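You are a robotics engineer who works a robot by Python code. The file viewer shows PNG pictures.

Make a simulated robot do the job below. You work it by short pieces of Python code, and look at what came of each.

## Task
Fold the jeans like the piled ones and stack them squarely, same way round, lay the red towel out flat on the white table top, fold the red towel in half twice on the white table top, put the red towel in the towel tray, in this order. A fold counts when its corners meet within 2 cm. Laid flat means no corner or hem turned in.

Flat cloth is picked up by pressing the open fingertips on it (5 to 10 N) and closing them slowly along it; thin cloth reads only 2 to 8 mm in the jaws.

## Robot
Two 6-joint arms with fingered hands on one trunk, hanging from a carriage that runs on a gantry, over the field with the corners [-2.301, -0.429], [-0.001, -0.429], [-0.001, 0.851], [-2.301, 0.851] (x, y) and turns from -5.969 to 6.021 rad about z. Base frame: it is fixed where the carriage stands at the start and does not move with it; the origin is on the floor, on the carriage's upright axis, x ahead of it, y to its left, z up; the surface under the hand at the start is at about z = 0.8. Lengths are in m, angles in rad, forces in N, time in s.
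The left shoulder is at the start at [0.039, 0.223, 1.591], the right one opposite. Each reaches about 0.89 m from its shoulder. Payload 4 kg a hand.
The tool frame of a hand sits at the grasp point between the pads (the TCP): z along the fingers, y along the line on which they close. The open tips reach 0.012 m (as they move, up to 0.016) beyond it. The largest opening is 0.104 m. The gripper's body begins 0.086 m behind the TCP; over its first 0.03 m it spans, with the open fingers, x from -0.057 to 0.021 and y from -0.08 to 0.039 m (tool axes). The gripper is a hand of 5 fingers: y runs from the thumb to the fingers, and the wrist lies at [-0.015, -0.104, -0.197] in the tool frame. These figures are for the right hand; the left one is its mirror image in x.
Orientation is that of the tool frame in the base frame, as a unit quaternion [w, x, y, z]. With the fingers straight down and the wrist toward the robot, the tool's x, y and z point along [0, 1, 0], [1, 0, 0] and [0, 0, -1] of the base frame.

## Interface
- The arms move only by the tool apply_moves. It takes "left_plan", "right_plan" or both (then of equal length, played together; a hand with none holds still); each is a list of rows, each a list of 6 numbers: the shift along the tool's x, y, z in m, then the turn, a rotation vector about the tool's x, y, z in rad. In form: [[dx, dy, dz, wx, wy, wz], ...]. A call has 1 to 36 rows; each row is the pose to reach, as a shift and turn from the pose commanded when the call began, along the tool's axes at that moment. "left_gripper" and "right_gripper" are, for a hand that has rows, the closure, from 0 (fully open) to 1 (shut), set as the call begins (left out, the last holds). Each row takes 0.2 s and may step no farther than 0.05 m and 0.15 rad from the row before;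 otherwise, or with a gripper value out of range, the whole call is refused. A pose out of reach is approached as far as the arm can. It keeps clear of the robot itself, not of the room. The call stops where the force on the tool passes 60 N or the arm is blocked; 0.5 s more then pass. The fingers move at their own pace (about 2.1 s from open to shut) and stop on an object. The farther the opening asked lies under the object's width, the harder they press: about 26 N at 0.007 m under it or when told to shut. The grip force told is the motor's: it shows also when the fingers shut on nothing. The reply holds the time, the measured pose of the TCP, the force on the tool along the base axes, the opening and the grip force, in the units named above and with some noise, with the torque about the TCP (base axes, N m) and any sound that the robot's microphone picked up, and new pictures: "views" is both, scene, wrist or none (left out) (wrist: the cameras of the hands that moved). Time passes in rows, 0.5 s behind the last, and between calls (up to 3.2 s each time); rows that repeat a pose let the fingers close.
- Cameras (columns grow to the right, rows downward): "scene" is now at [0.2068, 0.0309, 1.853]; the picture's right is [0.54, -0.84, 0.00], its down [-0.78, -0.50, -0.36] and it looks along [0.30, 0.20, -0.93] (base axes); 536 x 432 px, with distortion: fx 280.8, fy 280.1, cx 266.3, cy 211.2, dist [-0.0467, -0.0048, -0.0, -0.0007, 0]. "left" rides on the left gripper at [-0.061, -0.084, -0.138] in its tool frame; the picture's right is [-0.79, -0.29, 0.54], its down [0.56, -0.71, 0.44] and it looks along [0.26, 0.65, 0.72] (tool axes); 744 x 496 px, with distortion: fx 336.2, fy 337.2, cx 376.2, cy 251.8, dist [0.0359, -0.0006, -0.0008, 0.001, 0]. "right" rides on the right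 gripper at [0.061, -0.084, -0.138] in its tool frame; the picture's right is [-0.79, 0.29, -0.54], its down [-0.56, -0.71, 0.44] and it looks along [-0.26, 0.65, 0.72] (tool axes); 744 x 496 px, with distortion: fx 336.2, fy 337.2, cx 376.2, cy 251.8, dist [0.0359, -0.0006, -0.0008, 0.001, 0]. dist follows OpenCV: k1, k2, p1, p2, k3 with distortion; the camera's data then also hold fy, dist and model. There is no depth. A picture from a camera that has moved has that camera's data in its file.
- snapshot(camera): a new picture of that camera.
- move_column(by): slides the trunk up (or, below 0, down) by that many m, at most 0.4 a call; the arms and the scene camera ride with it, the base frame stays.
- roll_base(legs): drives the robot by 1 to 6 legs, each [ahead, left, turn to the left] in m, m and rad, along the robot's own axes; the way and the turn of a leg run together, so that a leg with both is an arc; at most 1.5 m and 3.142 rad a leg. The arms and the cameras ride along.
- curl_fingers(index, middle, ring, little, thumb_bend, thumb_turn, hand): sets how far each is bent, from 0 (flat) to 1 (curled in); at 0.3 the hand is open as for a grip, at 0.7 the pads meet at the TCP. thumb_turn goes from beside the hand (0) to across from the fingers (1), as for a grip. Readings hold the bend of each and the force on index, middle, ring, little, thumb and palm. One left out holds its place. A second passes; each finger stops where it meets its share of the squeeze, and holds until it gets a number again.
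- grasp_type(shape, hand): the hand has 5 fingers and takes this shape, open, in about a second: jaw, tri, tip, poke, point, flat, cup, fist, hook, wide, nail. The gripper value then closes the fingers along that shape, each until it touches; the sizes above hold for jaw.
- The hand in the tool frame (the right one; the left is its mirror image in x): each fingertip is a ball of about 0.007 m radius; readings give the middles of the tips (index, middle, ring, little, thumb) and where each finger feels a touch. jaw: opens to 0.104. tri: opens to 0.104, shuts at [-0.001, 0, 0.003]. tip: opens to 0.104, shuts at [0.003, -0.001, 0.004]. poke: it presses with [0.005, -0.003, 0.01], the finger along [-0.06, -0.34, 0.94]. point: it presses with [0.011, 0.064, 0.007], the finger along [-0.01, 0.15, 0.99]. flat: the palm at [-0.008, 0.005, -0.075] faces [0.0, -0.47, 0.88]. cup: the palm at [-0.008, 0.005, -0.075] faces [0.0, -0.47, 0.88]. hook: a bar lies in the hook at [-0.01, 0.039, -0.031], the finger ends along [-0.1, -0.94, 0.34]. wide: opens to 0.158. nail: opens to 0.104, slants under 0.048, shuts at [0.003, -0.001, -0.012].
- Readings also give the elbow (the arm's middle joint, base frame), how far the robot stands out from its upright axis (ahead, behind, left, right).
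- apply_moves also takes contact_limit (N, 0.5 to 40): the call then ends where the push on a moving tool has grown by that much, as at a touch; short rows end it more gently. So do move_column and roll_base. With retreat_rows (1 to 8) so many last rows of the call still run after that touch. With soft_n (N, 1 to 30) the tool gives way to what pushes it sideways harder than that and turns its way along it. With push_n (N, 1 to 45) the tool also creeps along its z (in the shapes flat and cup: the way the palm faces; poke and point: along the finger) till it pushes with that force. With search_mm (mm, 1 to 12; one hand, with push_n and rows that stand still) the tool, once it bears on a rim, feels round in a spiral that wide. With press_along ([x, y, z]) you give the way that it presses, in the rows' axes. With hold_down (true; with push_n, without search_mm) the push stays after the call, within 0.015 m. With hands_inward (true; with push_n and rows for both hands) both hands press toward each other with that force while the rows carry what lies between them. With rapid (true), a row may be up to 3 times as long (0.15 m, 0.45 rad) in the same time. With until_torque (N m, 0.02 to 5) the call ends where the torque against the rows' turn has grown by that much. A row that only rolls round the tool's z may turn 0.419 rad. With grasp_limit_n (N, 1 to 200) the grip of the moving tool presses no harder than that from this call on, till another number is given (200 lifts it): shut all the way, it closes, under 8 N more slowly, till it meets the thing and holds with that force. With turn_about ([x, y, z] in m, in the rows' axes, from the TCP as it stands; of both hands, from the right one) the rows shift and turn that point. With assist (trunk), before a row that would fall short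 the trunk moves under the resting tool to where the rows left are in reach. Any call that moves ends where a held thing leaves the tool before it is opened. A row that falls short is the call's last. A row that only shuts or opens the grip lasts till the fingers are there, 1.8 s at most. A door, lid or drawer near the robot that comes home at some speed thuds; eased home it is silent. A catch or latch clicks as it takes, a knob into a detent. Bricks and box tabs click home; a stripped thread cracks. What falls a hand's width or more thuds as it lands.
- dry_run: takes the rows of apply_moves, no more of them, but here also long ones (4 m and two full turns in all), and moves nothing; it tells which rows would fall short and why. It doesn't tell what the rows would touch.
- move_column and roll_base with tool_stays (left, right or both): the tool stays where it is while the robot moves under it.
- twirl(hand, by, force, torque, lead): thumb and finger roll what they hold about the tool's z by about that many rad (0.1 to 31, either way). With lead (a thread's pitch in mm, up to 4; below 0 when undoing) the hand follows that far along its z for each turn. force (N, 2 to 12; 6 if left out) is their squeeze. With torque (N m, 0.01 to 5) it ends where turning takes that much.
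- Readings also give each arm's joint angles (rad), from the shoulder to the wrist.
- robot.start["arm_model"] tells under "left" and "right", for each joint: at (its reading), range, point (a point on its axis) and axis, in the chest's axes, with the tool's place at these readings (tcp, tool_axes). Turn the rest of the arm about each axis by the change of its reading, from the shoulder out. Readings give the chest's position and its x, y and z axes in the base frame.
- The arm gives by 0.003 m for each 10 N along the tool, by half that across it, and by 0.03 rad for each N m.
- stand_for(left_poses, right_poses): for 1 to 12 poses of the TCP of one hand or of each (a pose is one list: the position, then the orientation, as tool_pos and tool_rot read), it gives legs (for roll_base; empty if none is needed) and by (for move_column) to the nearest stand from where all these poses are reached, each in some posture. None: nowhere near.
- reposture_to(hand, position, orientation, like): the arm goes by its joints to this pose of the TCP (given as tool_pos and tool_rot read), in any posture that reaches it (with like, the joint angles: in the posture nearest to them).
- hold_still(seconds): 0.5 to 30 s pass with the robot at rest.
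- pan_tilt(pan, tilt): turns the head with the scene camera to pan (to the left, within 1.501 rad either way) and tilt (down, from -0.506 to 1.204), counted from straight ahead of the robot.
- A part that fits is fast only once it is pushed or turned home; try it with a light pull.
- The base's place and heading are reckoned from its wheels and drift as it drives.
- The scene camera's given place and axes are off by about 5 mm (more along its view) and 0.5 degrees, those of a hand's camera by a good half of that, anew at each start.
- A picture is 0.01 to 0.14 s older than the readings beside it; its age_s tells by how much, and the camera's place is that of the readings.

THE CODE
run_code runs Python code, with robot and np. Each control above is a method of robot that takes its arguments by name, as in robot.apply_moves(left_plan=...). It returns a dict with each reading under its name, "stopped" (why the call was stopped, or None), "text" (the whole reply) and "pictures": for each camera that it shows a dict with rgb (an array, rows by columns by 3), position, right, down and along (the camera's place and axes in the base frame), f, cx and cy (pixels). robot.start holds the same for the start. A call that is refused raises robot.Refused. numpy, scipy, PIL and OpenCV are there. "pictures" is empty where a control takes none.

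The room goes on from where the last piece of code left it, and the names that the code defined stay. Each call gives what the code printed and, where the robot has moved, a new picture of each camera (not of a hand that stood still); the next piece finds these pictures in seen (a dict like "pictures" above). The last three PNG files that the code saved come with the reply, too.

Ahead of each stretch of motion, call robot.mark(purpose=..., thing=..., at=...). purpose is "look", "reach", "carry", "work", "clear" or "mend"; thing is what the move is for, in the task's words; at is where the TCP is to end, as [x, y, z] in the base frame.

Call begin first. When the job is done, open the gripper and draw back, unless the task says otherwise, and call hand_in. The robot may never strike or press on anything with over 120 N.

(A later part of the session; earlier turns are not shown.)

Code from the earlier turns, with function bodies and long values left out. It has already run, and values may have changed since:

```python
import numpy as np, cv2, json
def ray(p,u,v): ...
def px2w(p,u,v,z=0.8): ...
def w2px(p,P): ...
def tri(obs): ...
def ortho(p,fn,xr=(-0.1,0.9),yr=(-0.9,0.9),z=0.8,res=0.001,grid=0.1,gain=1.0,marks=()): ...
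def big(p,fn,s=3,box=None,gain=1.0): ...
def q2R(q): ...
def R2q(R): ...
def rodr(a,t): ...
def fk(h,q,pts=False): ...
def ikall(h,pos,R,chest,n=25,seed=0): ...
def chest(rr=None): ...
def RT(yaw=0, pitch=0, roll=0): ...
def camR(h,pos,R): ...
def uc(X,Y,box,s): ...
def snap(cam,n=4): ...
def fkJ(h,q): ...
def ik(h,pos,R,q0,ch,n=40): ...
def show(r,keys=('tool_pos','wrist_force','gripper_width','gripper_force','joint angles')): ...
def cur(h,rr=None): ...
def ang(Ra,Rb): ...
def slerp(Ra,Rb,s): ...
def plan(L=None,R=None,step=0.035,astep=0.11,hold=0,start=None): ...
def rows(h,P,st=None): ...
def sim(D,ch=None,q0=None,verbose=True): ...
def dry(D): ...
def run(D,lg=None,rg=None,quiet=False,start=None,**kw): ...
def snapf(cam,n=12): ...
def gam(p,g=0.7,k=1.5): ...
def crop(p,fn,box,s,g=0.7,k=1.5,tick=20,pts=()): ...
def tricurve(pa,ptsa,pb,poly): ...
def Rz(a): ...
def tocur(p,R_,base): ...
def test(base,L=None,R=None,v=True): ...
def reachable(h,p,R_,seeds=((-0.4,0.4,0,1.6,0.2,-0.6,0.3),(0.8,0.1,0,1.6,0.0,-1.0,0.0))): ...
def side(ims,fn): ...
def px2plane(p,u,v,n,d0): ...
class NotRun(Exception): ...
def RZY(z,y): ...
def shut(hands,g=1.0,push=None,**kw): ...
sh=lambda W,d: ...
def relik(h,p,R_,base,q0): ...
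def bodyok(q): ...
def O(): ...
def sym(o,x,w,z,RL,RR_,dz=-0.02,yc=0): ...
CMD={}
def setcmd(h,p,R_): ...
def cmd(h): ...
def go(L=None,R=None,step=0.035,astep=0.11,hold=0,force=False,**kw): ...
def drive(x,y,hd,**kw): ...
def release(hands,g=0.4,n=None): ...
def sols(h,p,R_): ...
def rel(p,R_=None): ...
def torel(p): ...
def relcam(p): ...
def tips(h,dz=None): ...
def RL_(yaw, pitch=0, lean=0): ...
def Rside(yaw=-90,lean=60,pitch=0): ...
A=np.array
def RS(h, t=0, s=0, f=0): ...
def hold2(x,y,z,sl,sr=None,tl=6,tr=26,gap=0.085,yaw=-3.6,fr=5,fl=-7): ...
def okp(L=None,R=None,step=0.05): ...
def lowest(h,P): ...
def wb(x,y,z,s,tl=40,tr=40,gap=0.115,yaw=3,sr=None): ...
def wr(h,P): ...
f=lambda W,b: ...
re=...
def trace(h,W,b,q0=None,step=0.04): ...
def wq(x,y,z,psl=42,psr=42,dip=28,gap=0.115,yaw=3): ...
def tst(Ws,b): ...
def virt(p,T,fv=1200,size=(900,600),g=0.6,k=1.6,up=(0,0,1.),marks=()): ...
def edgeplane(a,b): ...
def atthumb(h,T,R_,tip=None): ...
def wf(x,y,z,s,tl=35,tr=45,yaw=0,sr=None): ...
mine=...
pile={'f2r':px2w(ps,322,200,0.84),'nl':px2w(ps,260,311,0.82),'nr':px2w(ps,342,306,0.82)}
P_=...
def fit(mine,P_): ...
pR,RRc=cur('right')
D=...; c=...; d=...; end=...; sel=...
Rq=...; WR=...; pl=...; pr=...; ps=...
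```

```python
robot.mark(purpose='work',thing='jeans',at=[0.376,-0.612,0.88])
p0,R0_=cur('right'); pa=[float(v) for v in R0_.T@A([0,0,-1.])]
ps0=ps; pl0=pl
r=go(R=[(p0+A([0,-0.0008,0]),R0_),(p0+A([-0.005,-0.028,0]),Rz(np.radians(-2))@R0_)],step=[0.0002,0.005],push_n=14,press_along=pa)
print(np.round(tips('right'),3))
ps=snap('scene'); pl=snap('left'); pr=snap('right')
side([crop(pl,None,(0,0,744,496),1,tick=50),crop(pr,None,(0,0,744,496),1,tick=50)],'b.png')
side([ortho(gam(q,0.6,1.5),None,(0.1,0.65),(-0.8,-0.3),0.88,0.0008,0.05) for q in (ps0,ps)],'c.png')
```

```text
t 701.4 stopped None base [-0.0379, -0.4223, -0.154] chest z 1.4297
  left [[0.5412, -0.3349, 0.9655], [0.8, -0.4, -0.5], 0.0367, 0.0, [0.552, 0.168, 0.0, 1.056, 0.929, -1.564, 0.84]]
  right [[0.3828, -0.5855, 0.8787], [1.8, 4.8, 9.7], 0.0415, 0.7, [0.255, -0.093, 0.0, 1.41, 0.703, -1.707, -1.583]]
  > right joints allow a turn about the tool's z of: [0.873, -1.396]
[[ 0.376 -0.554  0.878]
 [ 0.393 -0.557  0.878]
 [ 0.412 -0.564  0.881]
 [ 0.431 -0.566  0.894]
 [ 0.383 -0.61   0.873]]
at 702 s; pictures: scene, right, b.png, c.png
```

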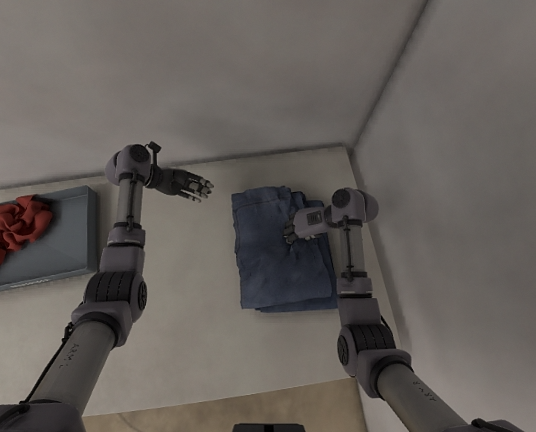

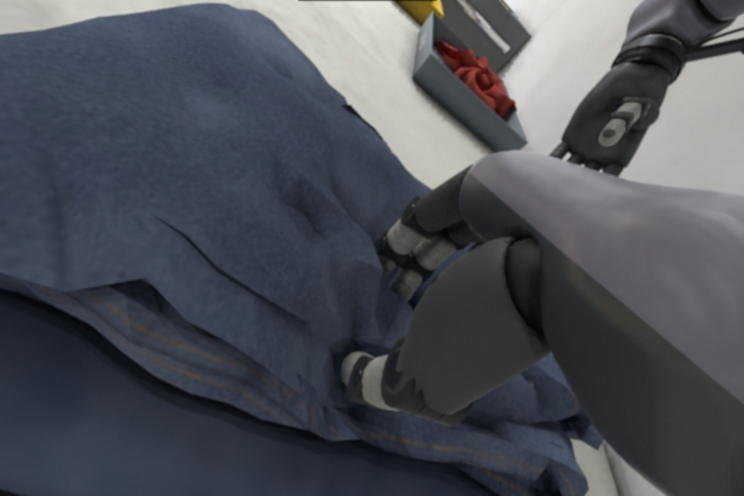

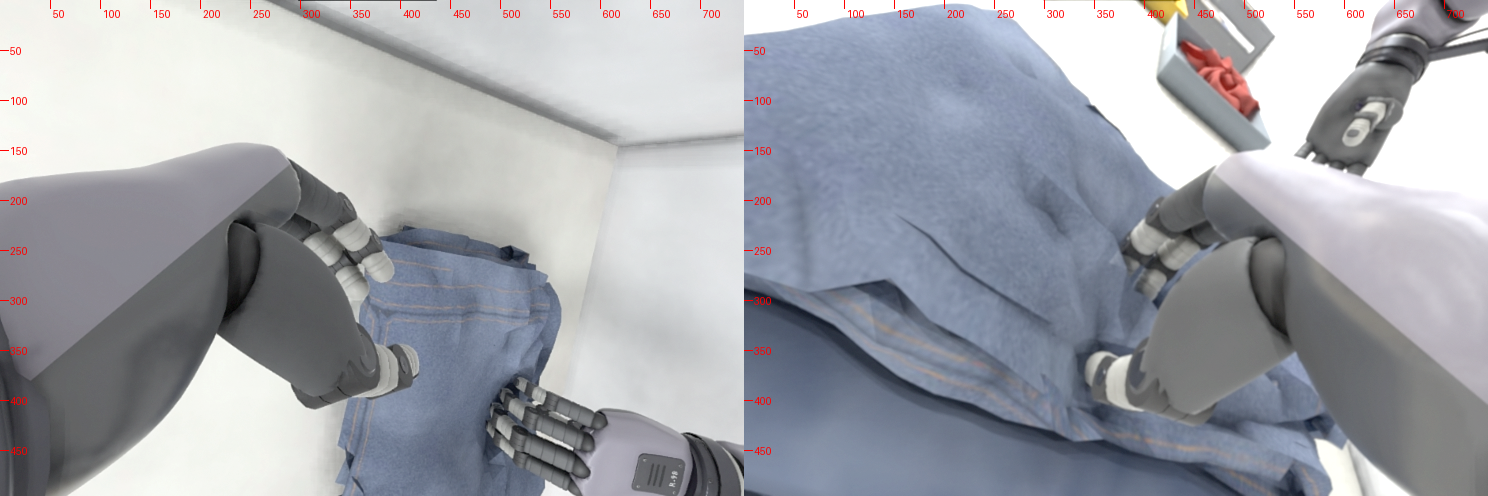

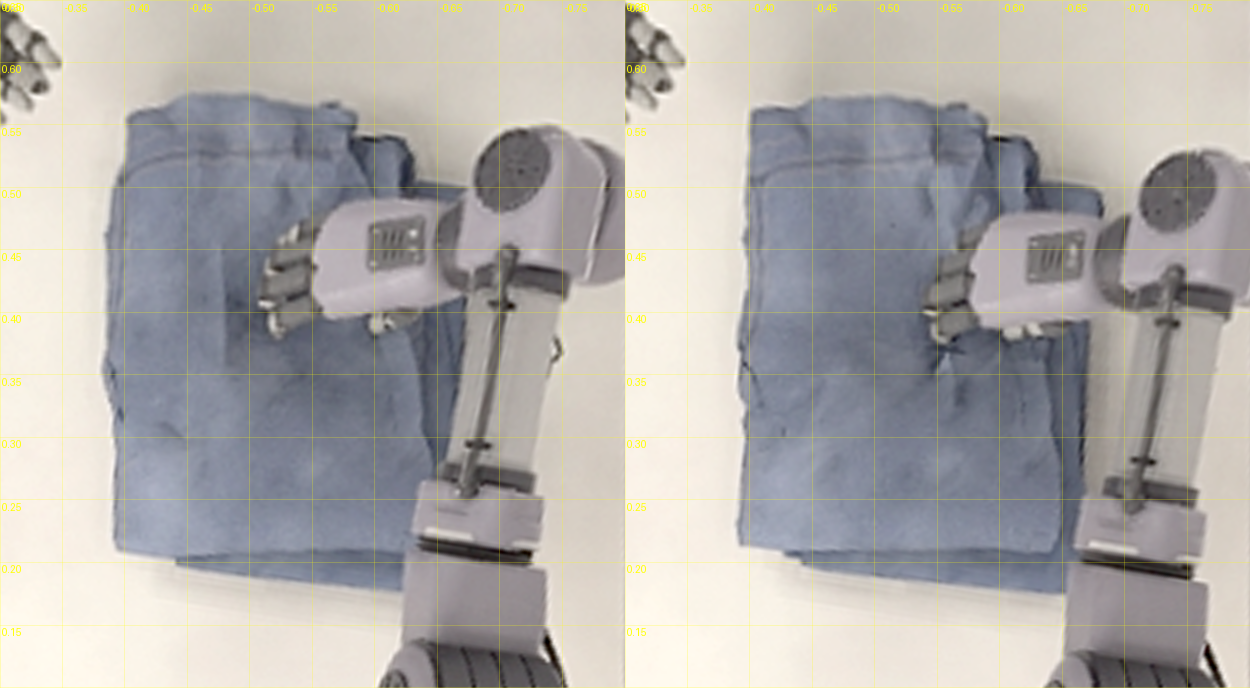

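```python
p0,R0_=cur('right'); pa=[float(v) for v in R0_.T@A([0,0,-1.])]
r=go(R=[(p0+A([-0.004,-0.022,0]),Rz(np.radians(-1.5))@R0_)],step=0.004,push_n=16,press_along=pa)
print(np.round(tips('right'),3),r['right_finger forces'])
ps=snap('scene'); pl=snap('left'); pr=snap('right')
side([crop(pl,None,(0,0,744,496),1,tick=50),crop(pr,None,(0,0,744,496),1,tick=50)],'b.png')
side([ortho(gam(q,0.6,1.5),None,(0.1,0.65),(-0.8,-0.3),0.88,0.0008,0.05) for q in (ps0,ps)],'c.png')
```

```text
t 703.7 stopped None base [-0.0379, -0.4223, -0.154] chest z 1.4295
  left [[0.541, -0.3341, 0.9654], [-0.3, 0.2, -0.1], 0.0367, 0.0, [0.552, 0.168, 0.0, 1.056, 0.929, -1.564, 0.84]]
  right [[0.3802, -0.6033, 0.8747], [2.5, 9.2, 11.8], 0.0423, 0.6, [0.243, -0.037, 0.0, 1.412, 0.771, -1.682, -1.571]]
  > right joints allow a turn about the tool's z of: [1.047, -1.047]
[[ 0.375 -0.569  0.876]
 [ 0.392 -0.575  0.876]
 [ 0.409 -0.584  0.877]
 [ 0.428 -0.589  0.889]
 [ 0.378 -0.629  0.867]] [0.1, 0.1, 0.0, 0.0, 0.1, 0.1]
at 704 s; pictures: scene, right, b.png, c.png
```

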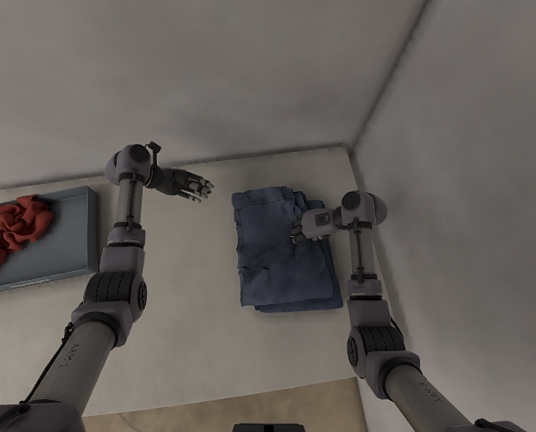

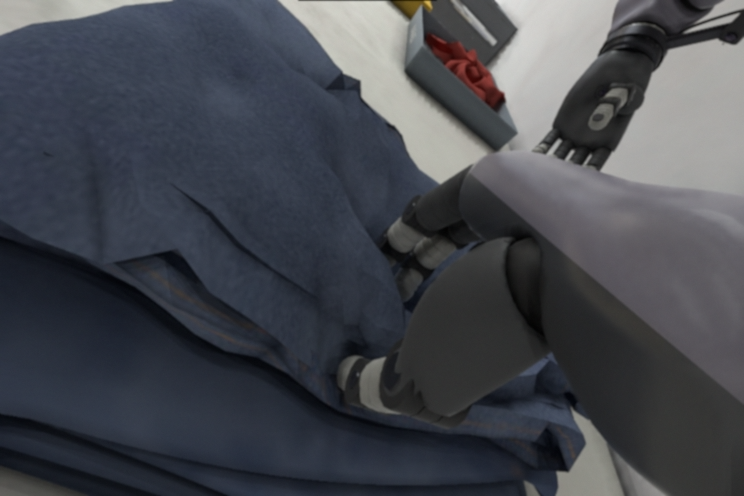

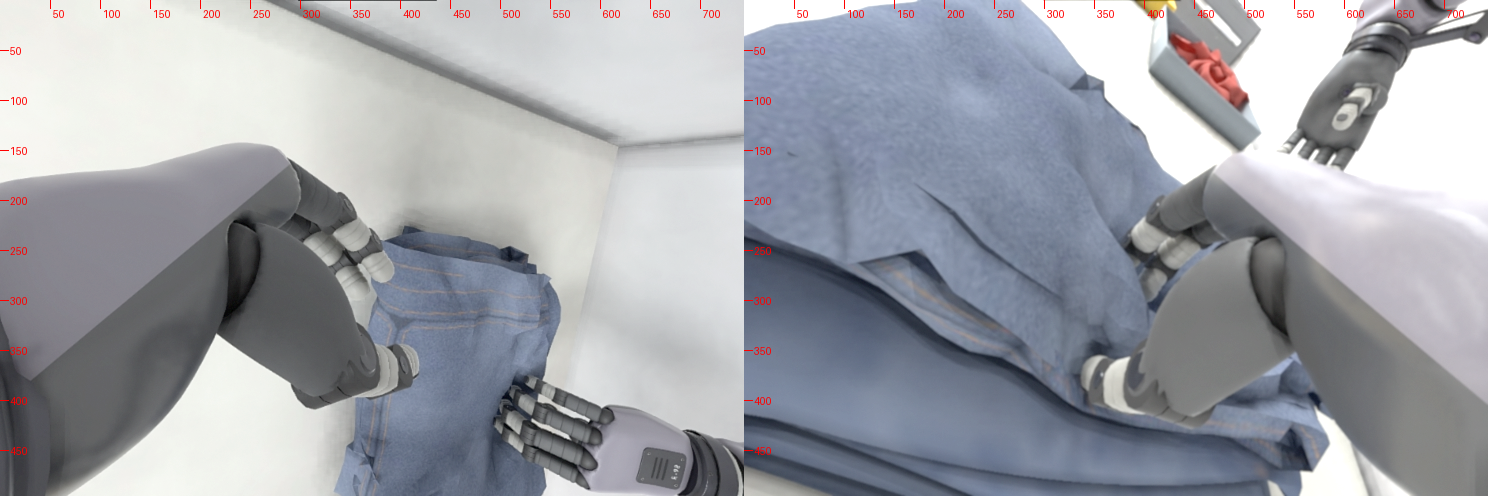

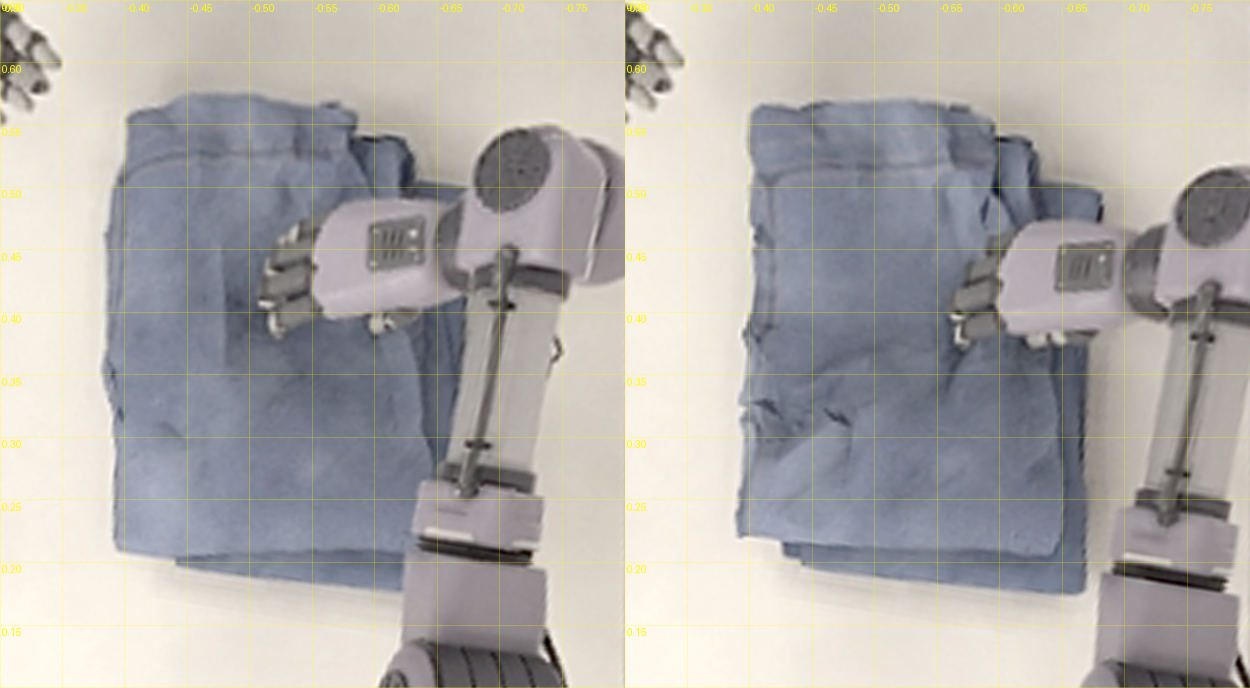

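```python
robot.mark(purpose='mend',thing='jeans',at=[0.385,-0.575,0.95])
p0,R0_=cur('right'); pa=[float(v) for v in R0_.T@A([0,0,-1.])]
r=go(R=[(p0+A([0.004,0.028,0]),Rz(np.radians(2))@R0_)],step=0.007,push_n=10,press_along=pa,quiet=True)
p0,R0_=cur('right')
r=go(R=[(p0+A([0,0,0.035]),R0_),(A([0.40,-0.60,0.96]),R0_)],step=[0.012,0.02])
ps=snap('scene'); pl=snap('left'); pr=snap('right')
side([crop(pl,None,(0,0,744,496),1,tick=50),crop(pr,None,(0,0,744,496),1,tick=50)],'b.png')
side([ortho(gam(q,0.6,1.5),None,(0.1,0.65),(-0.8,-0.3),0.88,0.0008,0.05) for q in (ps0,ps)],'c.png')
```

```text
t 707.2 stopped None base [-0.0379, -0.4223, -0.154] chest z 1.4294
  left [[0.5401, -0.3359, 0.9653], [0.2, -0.7, 0.3], 0.0367, 0.0, [0.552, 0.168, 0.0, 1.058, 0.929, -1.564, 0.841]]
  right [[0.4, -0.595, 0.9533], [0.3, 0.2, -0.1], 0.0667, 0.0, [0.309, -0.087, 0.0, 1.576, 0.737, -1.878, -1.426]]
  > right joints allow a turn about the tool's z of: [0.873, -0.175]
at 707 s; pictures: scene, right, b.png, c.png
```

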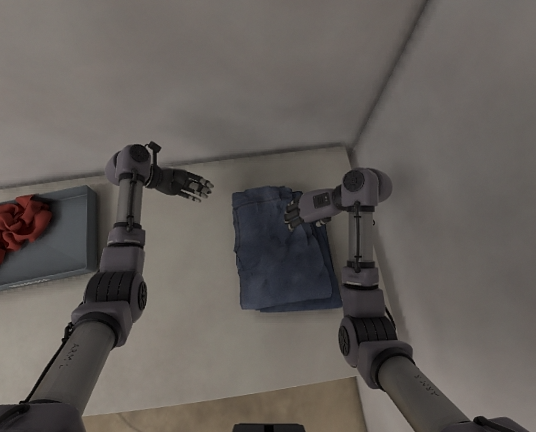

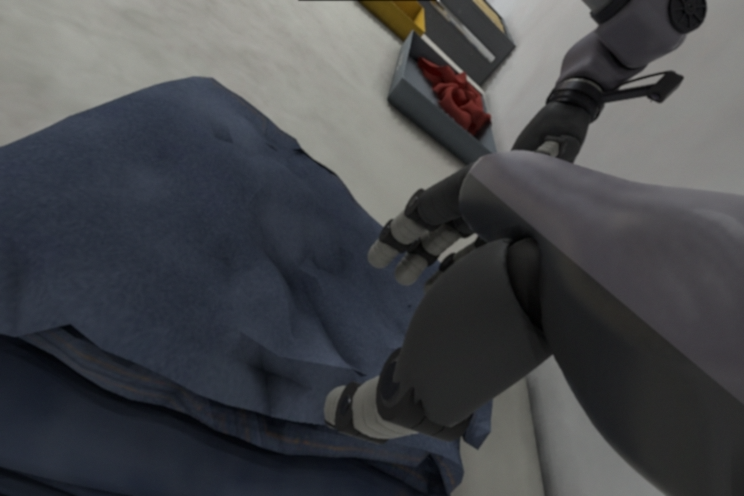

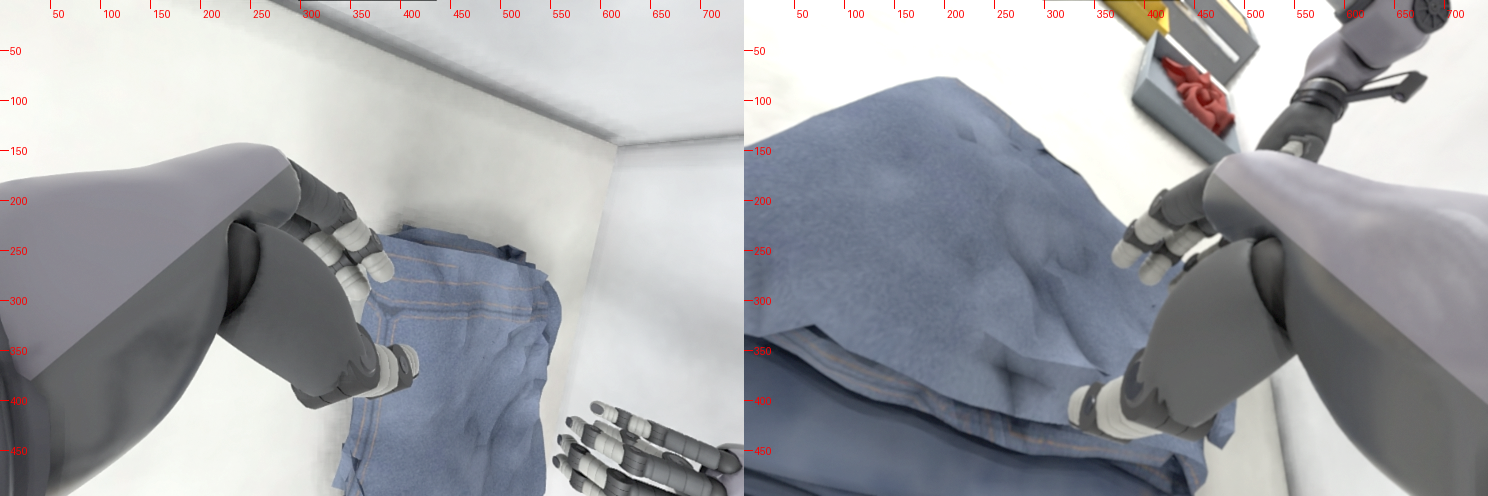

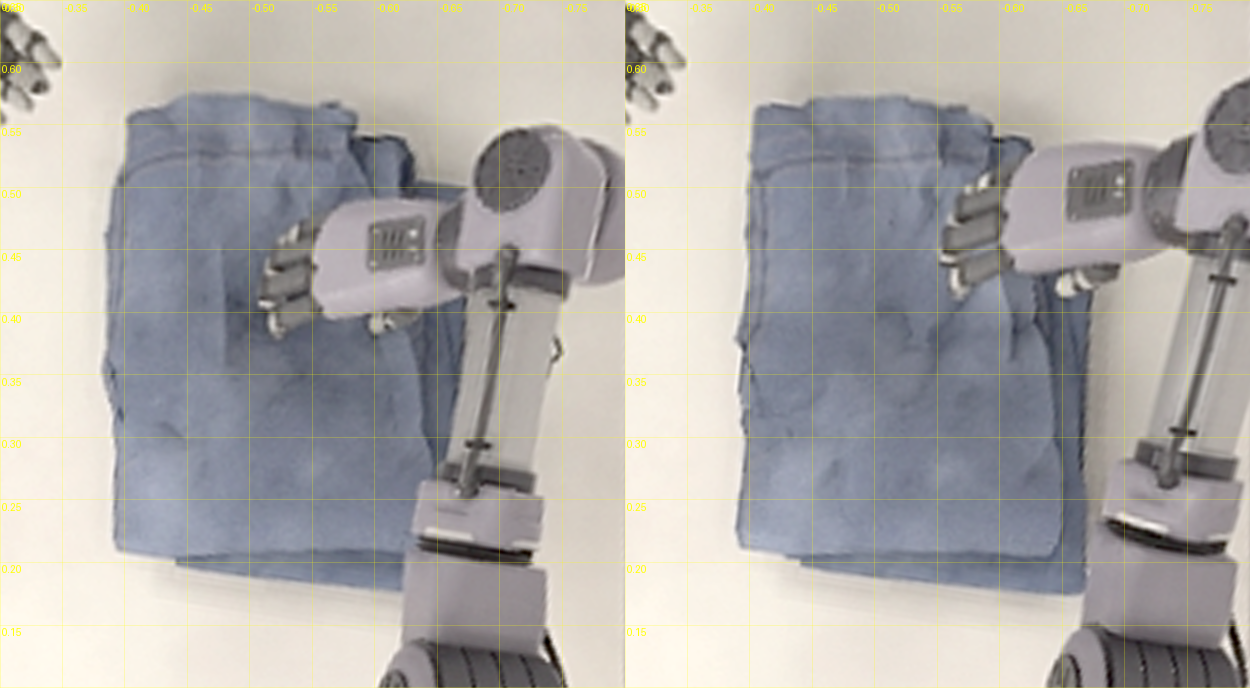

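```python
for (yl,pl_),(yr,pr_) in (((-85,50),(70,5)),((-90,45),(60,10)),((-90,55),(80,0)),((-100,50),(70,0))):
    Ra=RT(yl,pl_); Rb=RT(yr,pr_)
    WL=[(A([0.40,-0.37,0.98]),slerp(cur('left')[1],Ra,0.5)),(A([0.245,-0.455,0.95]),Ra),(A([0.245,-0.455,0.865]),Ra),(A([0.232,-0.502,0.865]),Ra)]
    WR=[(A([0.46,-0.605,0.96]),slerp(cur('right')[1],Rb,0.5)),(A([0.505,-0.61,0.94]),Rb),(A([0.505,-0.61,0.865]),Rb),(A([0.483,-0.68,0.86]),Rb)]
    D=plan(WL,WR,step=0.04); d=dry(D).split('\n'); print(yl,pl_,yr,pr_,len(D['left']),[re.sub(r'(\d+), (?:\d+, )+(\d+)',r'\1..\2',l)[:120] for l in d if 'short' in l or 'every' in l],wr('left',WL[-1]),wr('right',WR[-1]))
```

```text
-85 50 70 5 26 ['every row is in reach'] [ 0.228 -0.284  0.912] [ 0.456 -0.799  1.047]
-90 45 60 10 26 ['every row is in reach'] [ 0.247 -0.289  0.931] [ 0.428 -0.806  1.036]
-90 55 80 0 26 ['every row is in reach'] [ 0.247 -0.281  0.893] [ 0.48  -0.785  1.057]
-100 50 70 0 27 ['every row is in reach'] [ 0.285 -0.29   0.912] [ 0.462 -0.783  1.057]
at 707 s; pictures: scene
```

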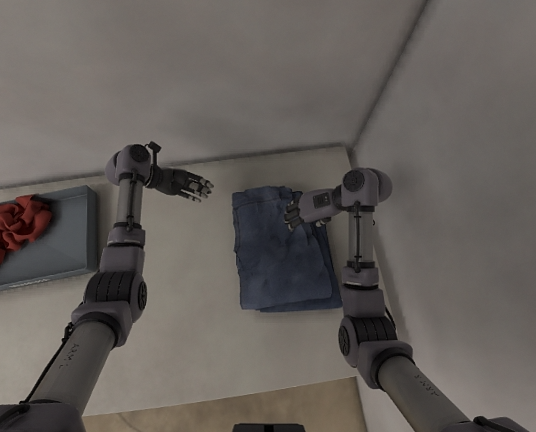

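```python
Ra=RT(-90,43); Rb=RT(72,0)
robot.mark(purpose='reach',thing='jeans',at=[0.505,-0.612,0.925])
WL=[(A([0.40,-0.36,0.985]),slerp(cur('left')[1],Ra,0.5)),(A([0.243,-0.455,0.955]),Ra),(A([0.243,-0.455,0.93]),Ra)]
WR=[(A([0.45,-0.605,0.96]),slerp(cur('right')[1],Rb,0.5)),(A([0.503,-0.612,0.945]),Rb),(A([0.503,-0.612,0.925]),Rb)]
r=go(L=WL,R=WR,step=[0.035,0.03,0.015],lg=1.0,rg=1.0,hold=1)
ps=snap('scene'); pl=snap('left'); pr=snap('right'); ps0=ps
print(np.round(tips('left'),3),np.round(tips('right'),3))
side([crop(pl,None,(0,0,744,496),1,tick=50,pts=tips('left',0.885)),crop(pr,None,(0,0,744,496),1,tick=50,pts=tips('right',0.875))],'b.png')
crop(pr,'a.png',(240,220,620,496),3,g=0.6,k=2.0,tick=20,pts=tips('right',0.875))
ortho(gam(ps,0.6,1.5),'c.png',(0.1,0.65),(-0.8,-0.3),0.88,0.0008,0.05,marks=tips('right')+tips('left'))
```

```text
t 712.7 stopped None base [-0.0379, -0.4223, -0.154] chest z 1.4295
  left [[0.2436, -0.454, 0.9311], [0.0, 0.1, -1.1], 0.0001, 26.0, [-0.328, -0.047, 0.0, 1.901, 1.353, -1.438, -1.543]]
  right [[0.5022, -0.6072, 0.9194], [-0.5, -0.2, -0.1], 0.0002, 26.4, [0.557, -0.129, 0.0, 1.098, 0.518, -1.52, -1.346]]
  > left joints allow a turn about the tool's z of: [0.873, -0.698]
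  > right joints allow a turn about the tool's z of: [0.524, -0.524]
[[ 0.237 -0.461  0.932]
 [ 0.253 -0.459  0.93 ]
 [ 0.27  -0.457  0.934]
 [ 0.286 -0.45   0.943]
 [ 0.244 -0.455  0.931]] [[ 0.497 -0.601  0.916]
 [ 0.513 -0.607  0.915]
 [ 0.529 -0.611  0.918]
 [ 0.546 -0.615  0.931]
 [ 0.503 -0.609  0.918]]
at 713 s; pictures: scene, right, left, b.png, a.png, c.png
```

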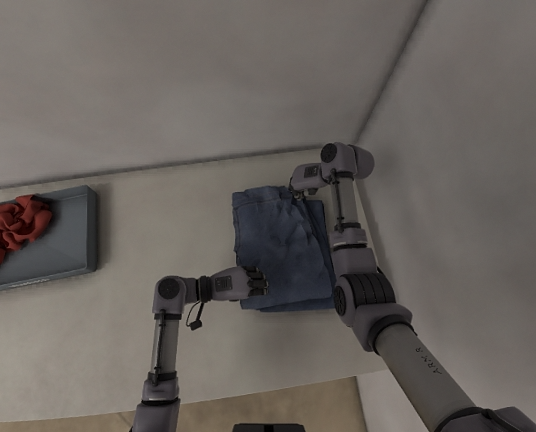

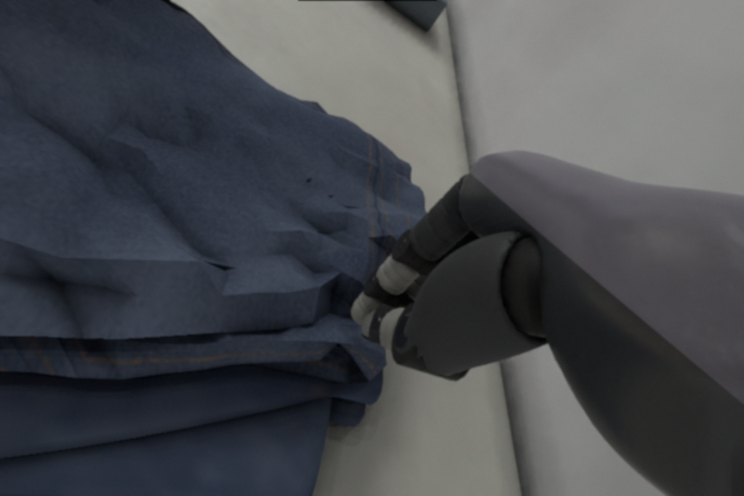

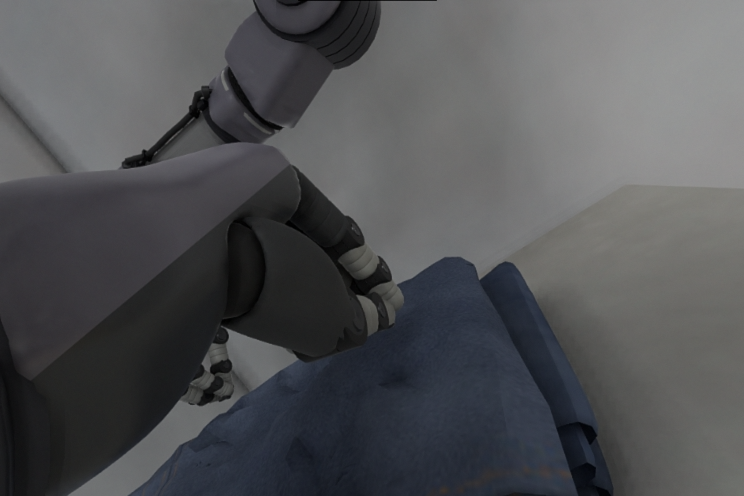

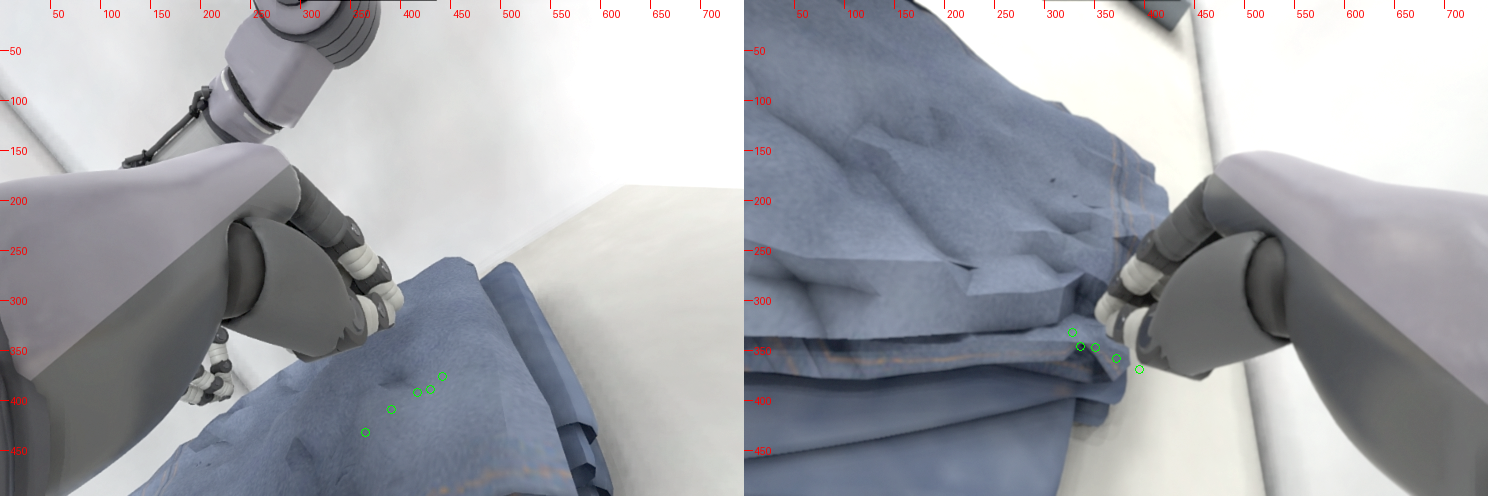

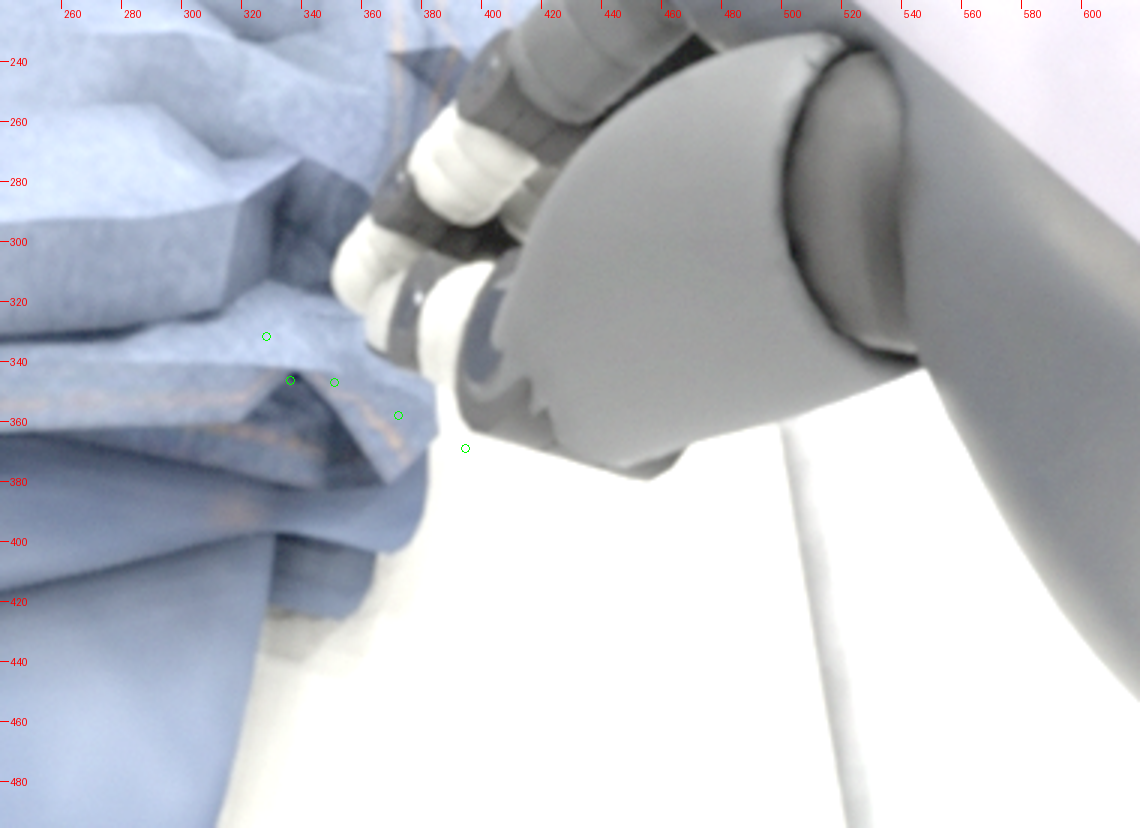

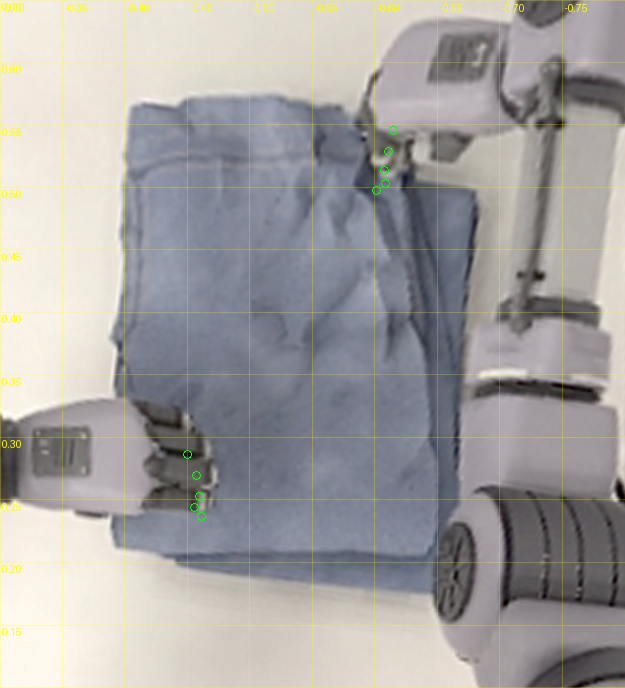

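```python
robot.mark(purpose='work',thing='jeans',at=[0.49,-0.64,0.862])
r=go(L=[(A([0.243,-0.455,0.905]),Ra)],R=[(A([0.502,-0.606,0.90]),Rb)],step=0.012,quiet=True)
r=go(R=[(A([0.502,-0.606,0.845]),Rb)],step=0.005,contact_limit=7,quiet=True)
r=go(L=[(A([0.243,-0.455,0.845]),Ra)],step=0.005,contact_limit=7,quiet=True)
r=robot.hold_still(seconds=0.5); show(r)
```

```text
t 715.5 stopped stopped in row 6 (right hand): the force on the tool changed by as much as was asked; the commanded pose now lies on the row's line, as far along as the tool got base [-0.0379, -0.4223, -0.154] chest z 1.4294
  left [[0.2447, -0.4569, 0.9061], [-0.2, -0.9, -0.3], 0.0001, 25.8, [-0.304, -0.042, 0.0, 1.805, 1.367, -1.421, -1.614]]
  right [[0.5006, -0.6012, 0.8763], [-1.6, -0.2, 4.2], 0.0002, 25.8, [0.59, -0.129, 0.0, 0.908, 0.531, -1.379, -1.424]]
  > right joints allow a turn about the tool's z of: [0.524, -0.349]
  > stopped in row 6 (right hand): the force on the tool changed by as much as was asked; the commanded pose now lies on the row's line, as far along as the tool got
t 717.8 stopped stopped in row 9 (left hand): the force on the tool changed by as much as was asked; the commanded pose now lies on the row's line, as far along as the tool got base [-0.0379, -0.4223, -0.154] chest z 1.4294
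  left [[0.2448, -0.4564, 0.8747], [-0.6, 0.3, 4.3], 0.0001, 25.7, [-0.265, -0.033, 0.0, 1.665, 1.401, -1.398, -1.721]]
  right [[0.5013, -0.6019, 0.8772], [0.3, 0.6, 3.9], 0.0002, 26.0, [0.586, -0.129, 0.0, 0.913, 0.531, -1.384, -1.421]]
  > left joints allow a turn about the tool's z of: [1.047, -0.873]
  > stopped in row 9 (left hand): the force on the tool changed by as much as was asked; the commanded pose now lies on the row's line, as far along as the tool got
t 718.3 stopped None base [-0.0379, -0.4223, -0.154] chest z 1.4295
  left [[0.2446, -0.4563, 0.8748], [0.3, 0.0, 3.5], 0.0001, 26.3, [-0.267, -0.033, 0.0, 1.665, 1.401, -1.398, -1.721]]
  right [[0.5014, -0.6019, 0.8773], [-1.2, 0.4, 1.6], 0.0002, 25.8, [0.586, -0.129, 0.0, 0.913, 0.531, -1.384, -1.421]]
at 718 s; pictures: scene, right, left
```

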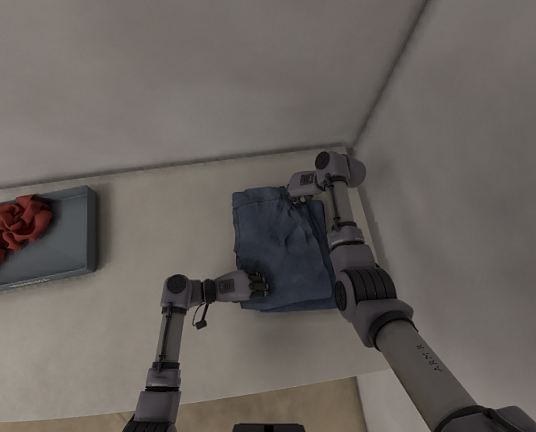

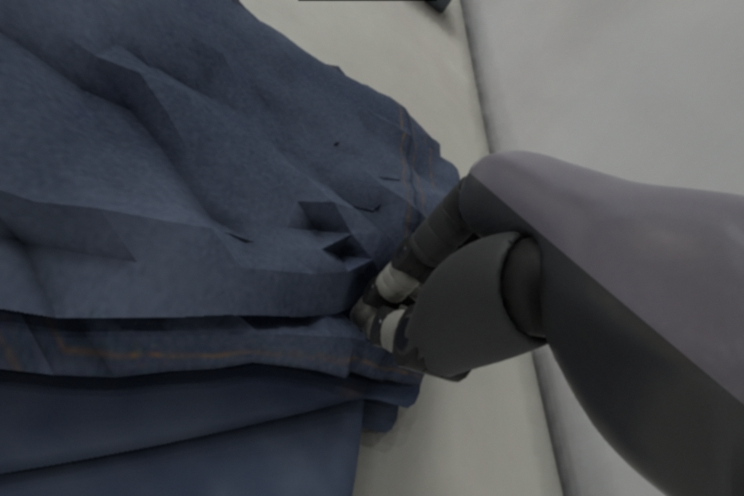

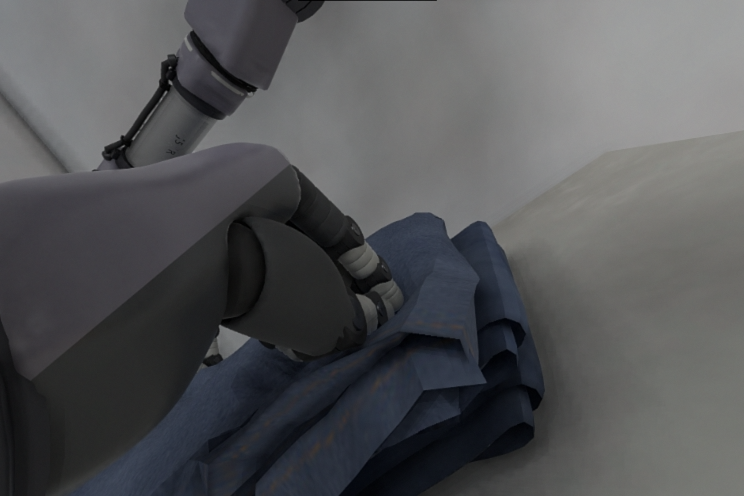

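```python
(pL,RLc),(pR,RRc)=cur('left'),cur('right'); CMD.clear()
r=go(L=[(pL+A([0,0,-0.006]),RLc),(pL+A([-0.004,-0.024,-0.007]),RLc)],R=[(pR+A([0,0,-0.009]),RRc),(pR+A([-0.008,-0.034,-0.010]),RRc)],step=[0.004,0.005],hold=2)
ps=snap('scene'); pl=snap('left'); pr=snap('right')
side([crop(pl,None,(0,0,744,496),1,tick=50),crop(pr,None,(0,0,744,496),1,tick=50)],'b.png')
side([ortho(gam(q,0.6,1.5),None,(0.1,0.65),(-0.8,-0.3),0.88,0.0008,0.05) for q in (ps0,ps)],'c.png')
```

```text
t 720.9 stopped None base [-0.0379, -0.4223, -0.154] chest z 1.4305
  left [[0.2425, -0.475, 0.8727], [2.4, 9.4, 15.3], 0.0001, 25.4, [-0.264, -0.094, 0.0, 1.653, 1.337, -1.395, -1.737]]
  right [[0.4971, -0.6304, 0.8696], [0.7, 5.1, 5.9], 0.0002, 26.5, [0.583, -0.068, 0.0, 0.902, 0.592, -1.389, -1.464]]
  > left joints allow a turn about the tool's z of: [0.873, -0.524]
  > right joints allow a turn about the tool's z of: [0.873, -0.349]
at 721 s; pictures: scene, right, left, b.png, c.png
```

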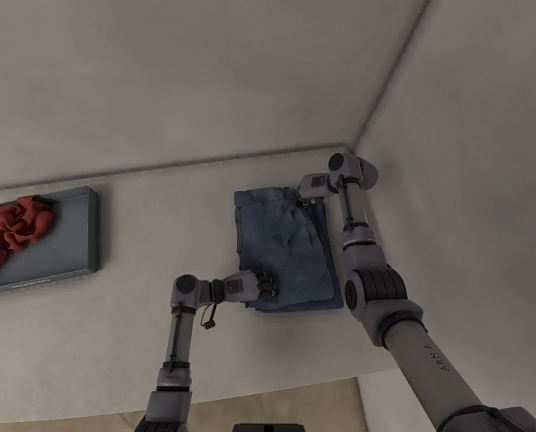

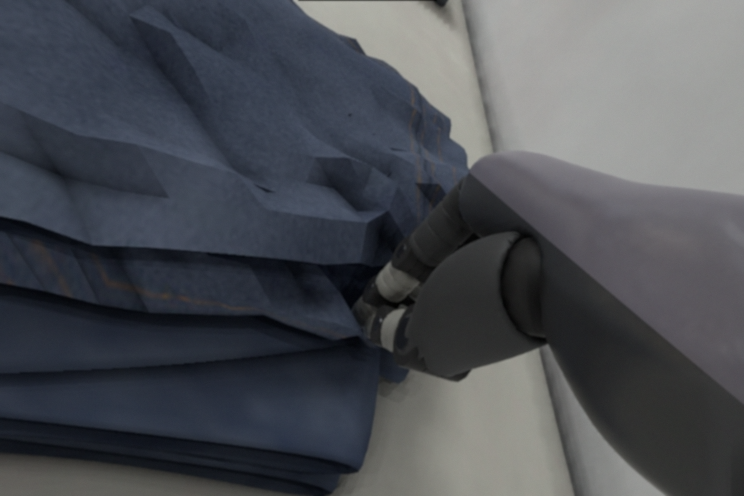

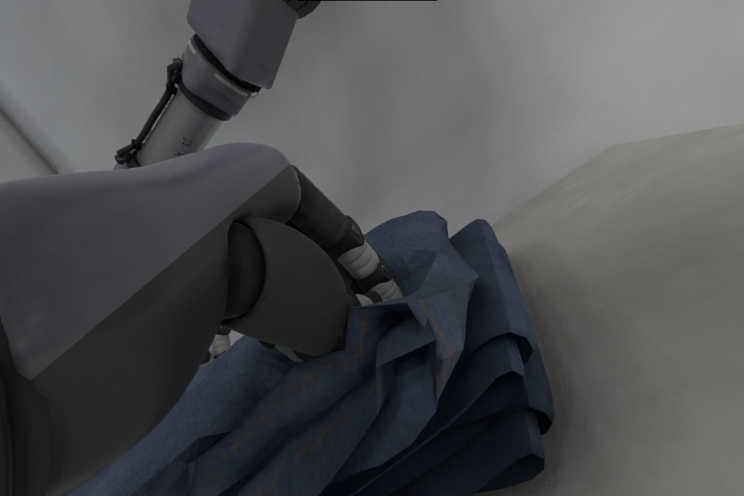

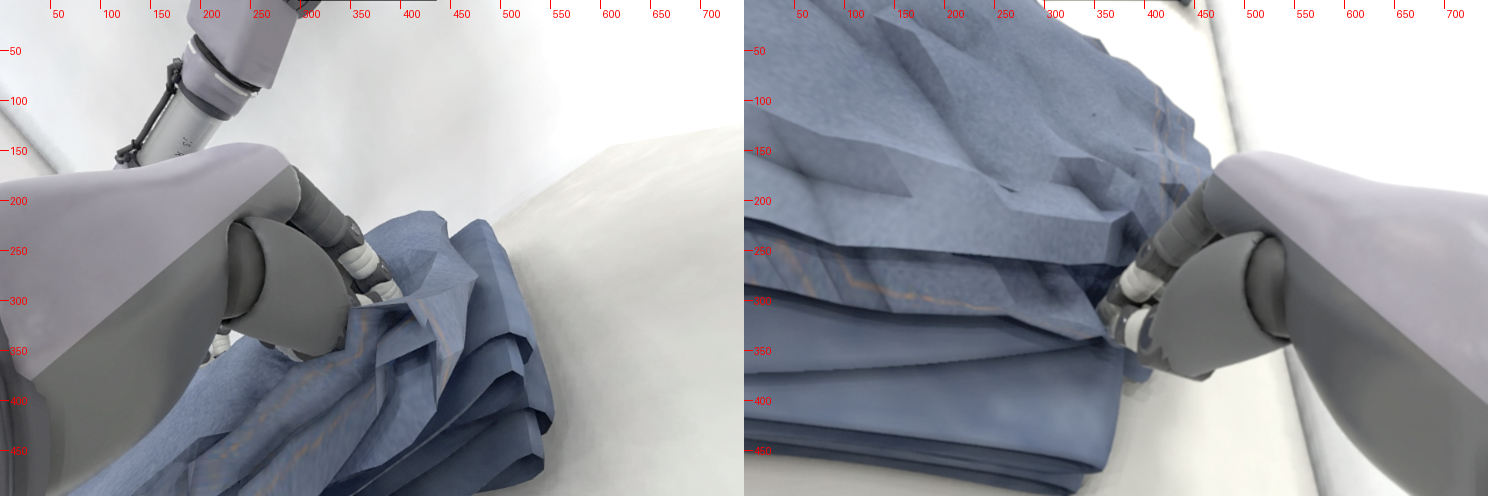

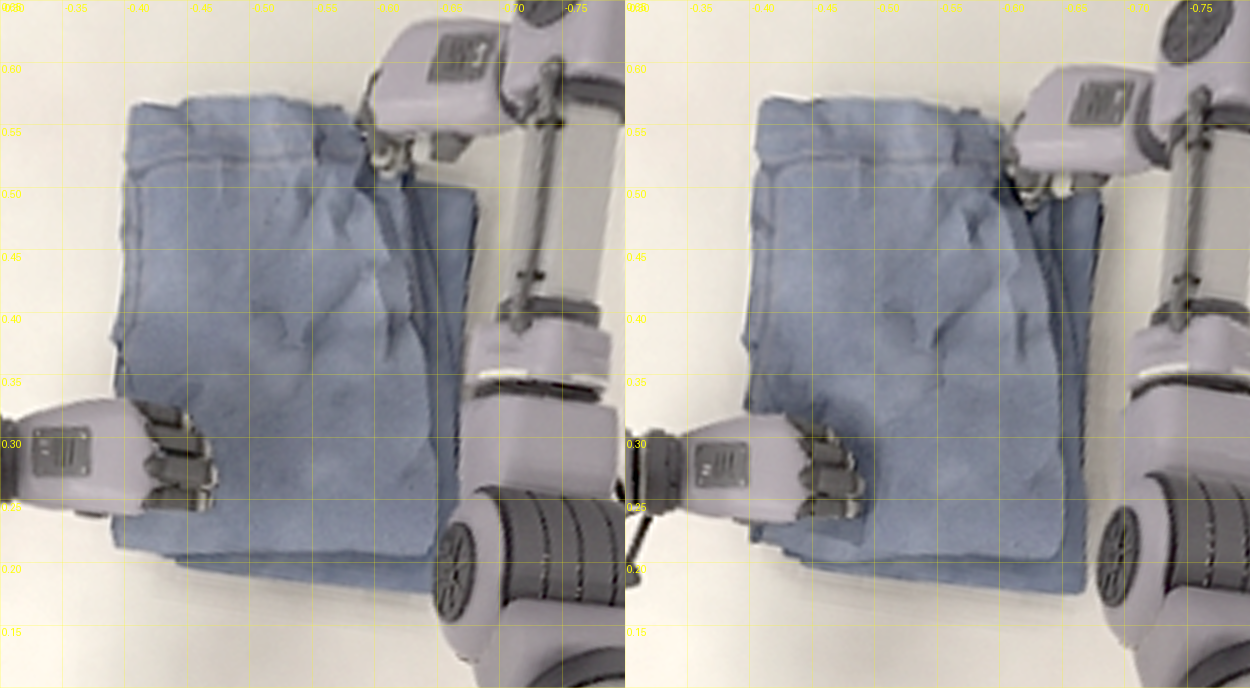

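```python
(pL,RLc),(pR,RRc)=cmd('left'),cmd('right')
r=go(L=[(pL+A([-0.003,-0.018,0.003]),RLc)],R=[(pR+A([-0.006,-0.022,-0.002]),RRc)],step=0.004,hold=2)
ps=snap('scene'); pl=snap('left'); pr=snap('right')
side([crop(pl,None,(0,0,744,496),1,tick=50),crop(pr,None,(0,0,744,496),1,tick=50)],'b.png')
side([ortho(gam(q,0.6,1.5),None,(0.1,0.65),(-0.8,-0.3),0.88,0.0008,0.05) for q in (ps0,ps)],'c.png')
```

```text
t 722.7 stopped None base [-0.0379, -0.4223, -0.154] chest z 1.4305
  left [[0.2394, -0.4929, 0.8729], [1.9, 6.9, 9.7], 0.0001, 26.1, [-0.264, -0.148, 0.0, 1.651, 1.281, -1.398, -1.737]]
  right [[0.4904, -0.6519, 0.8688], [1.5, 6.7, 7.1], 0.0002, 26.5, [0.574, -0.028, 0.0, 0.918, 0.628, -1.408, -1.48]]
  > left joints allow a turn about the tool's z of: [0.524, -0.349]
  > right joints allow a turn about the tool's z of: [1.047, -0.349]
at 723 s; pictures: scene, right, left, b.png, c.png
```

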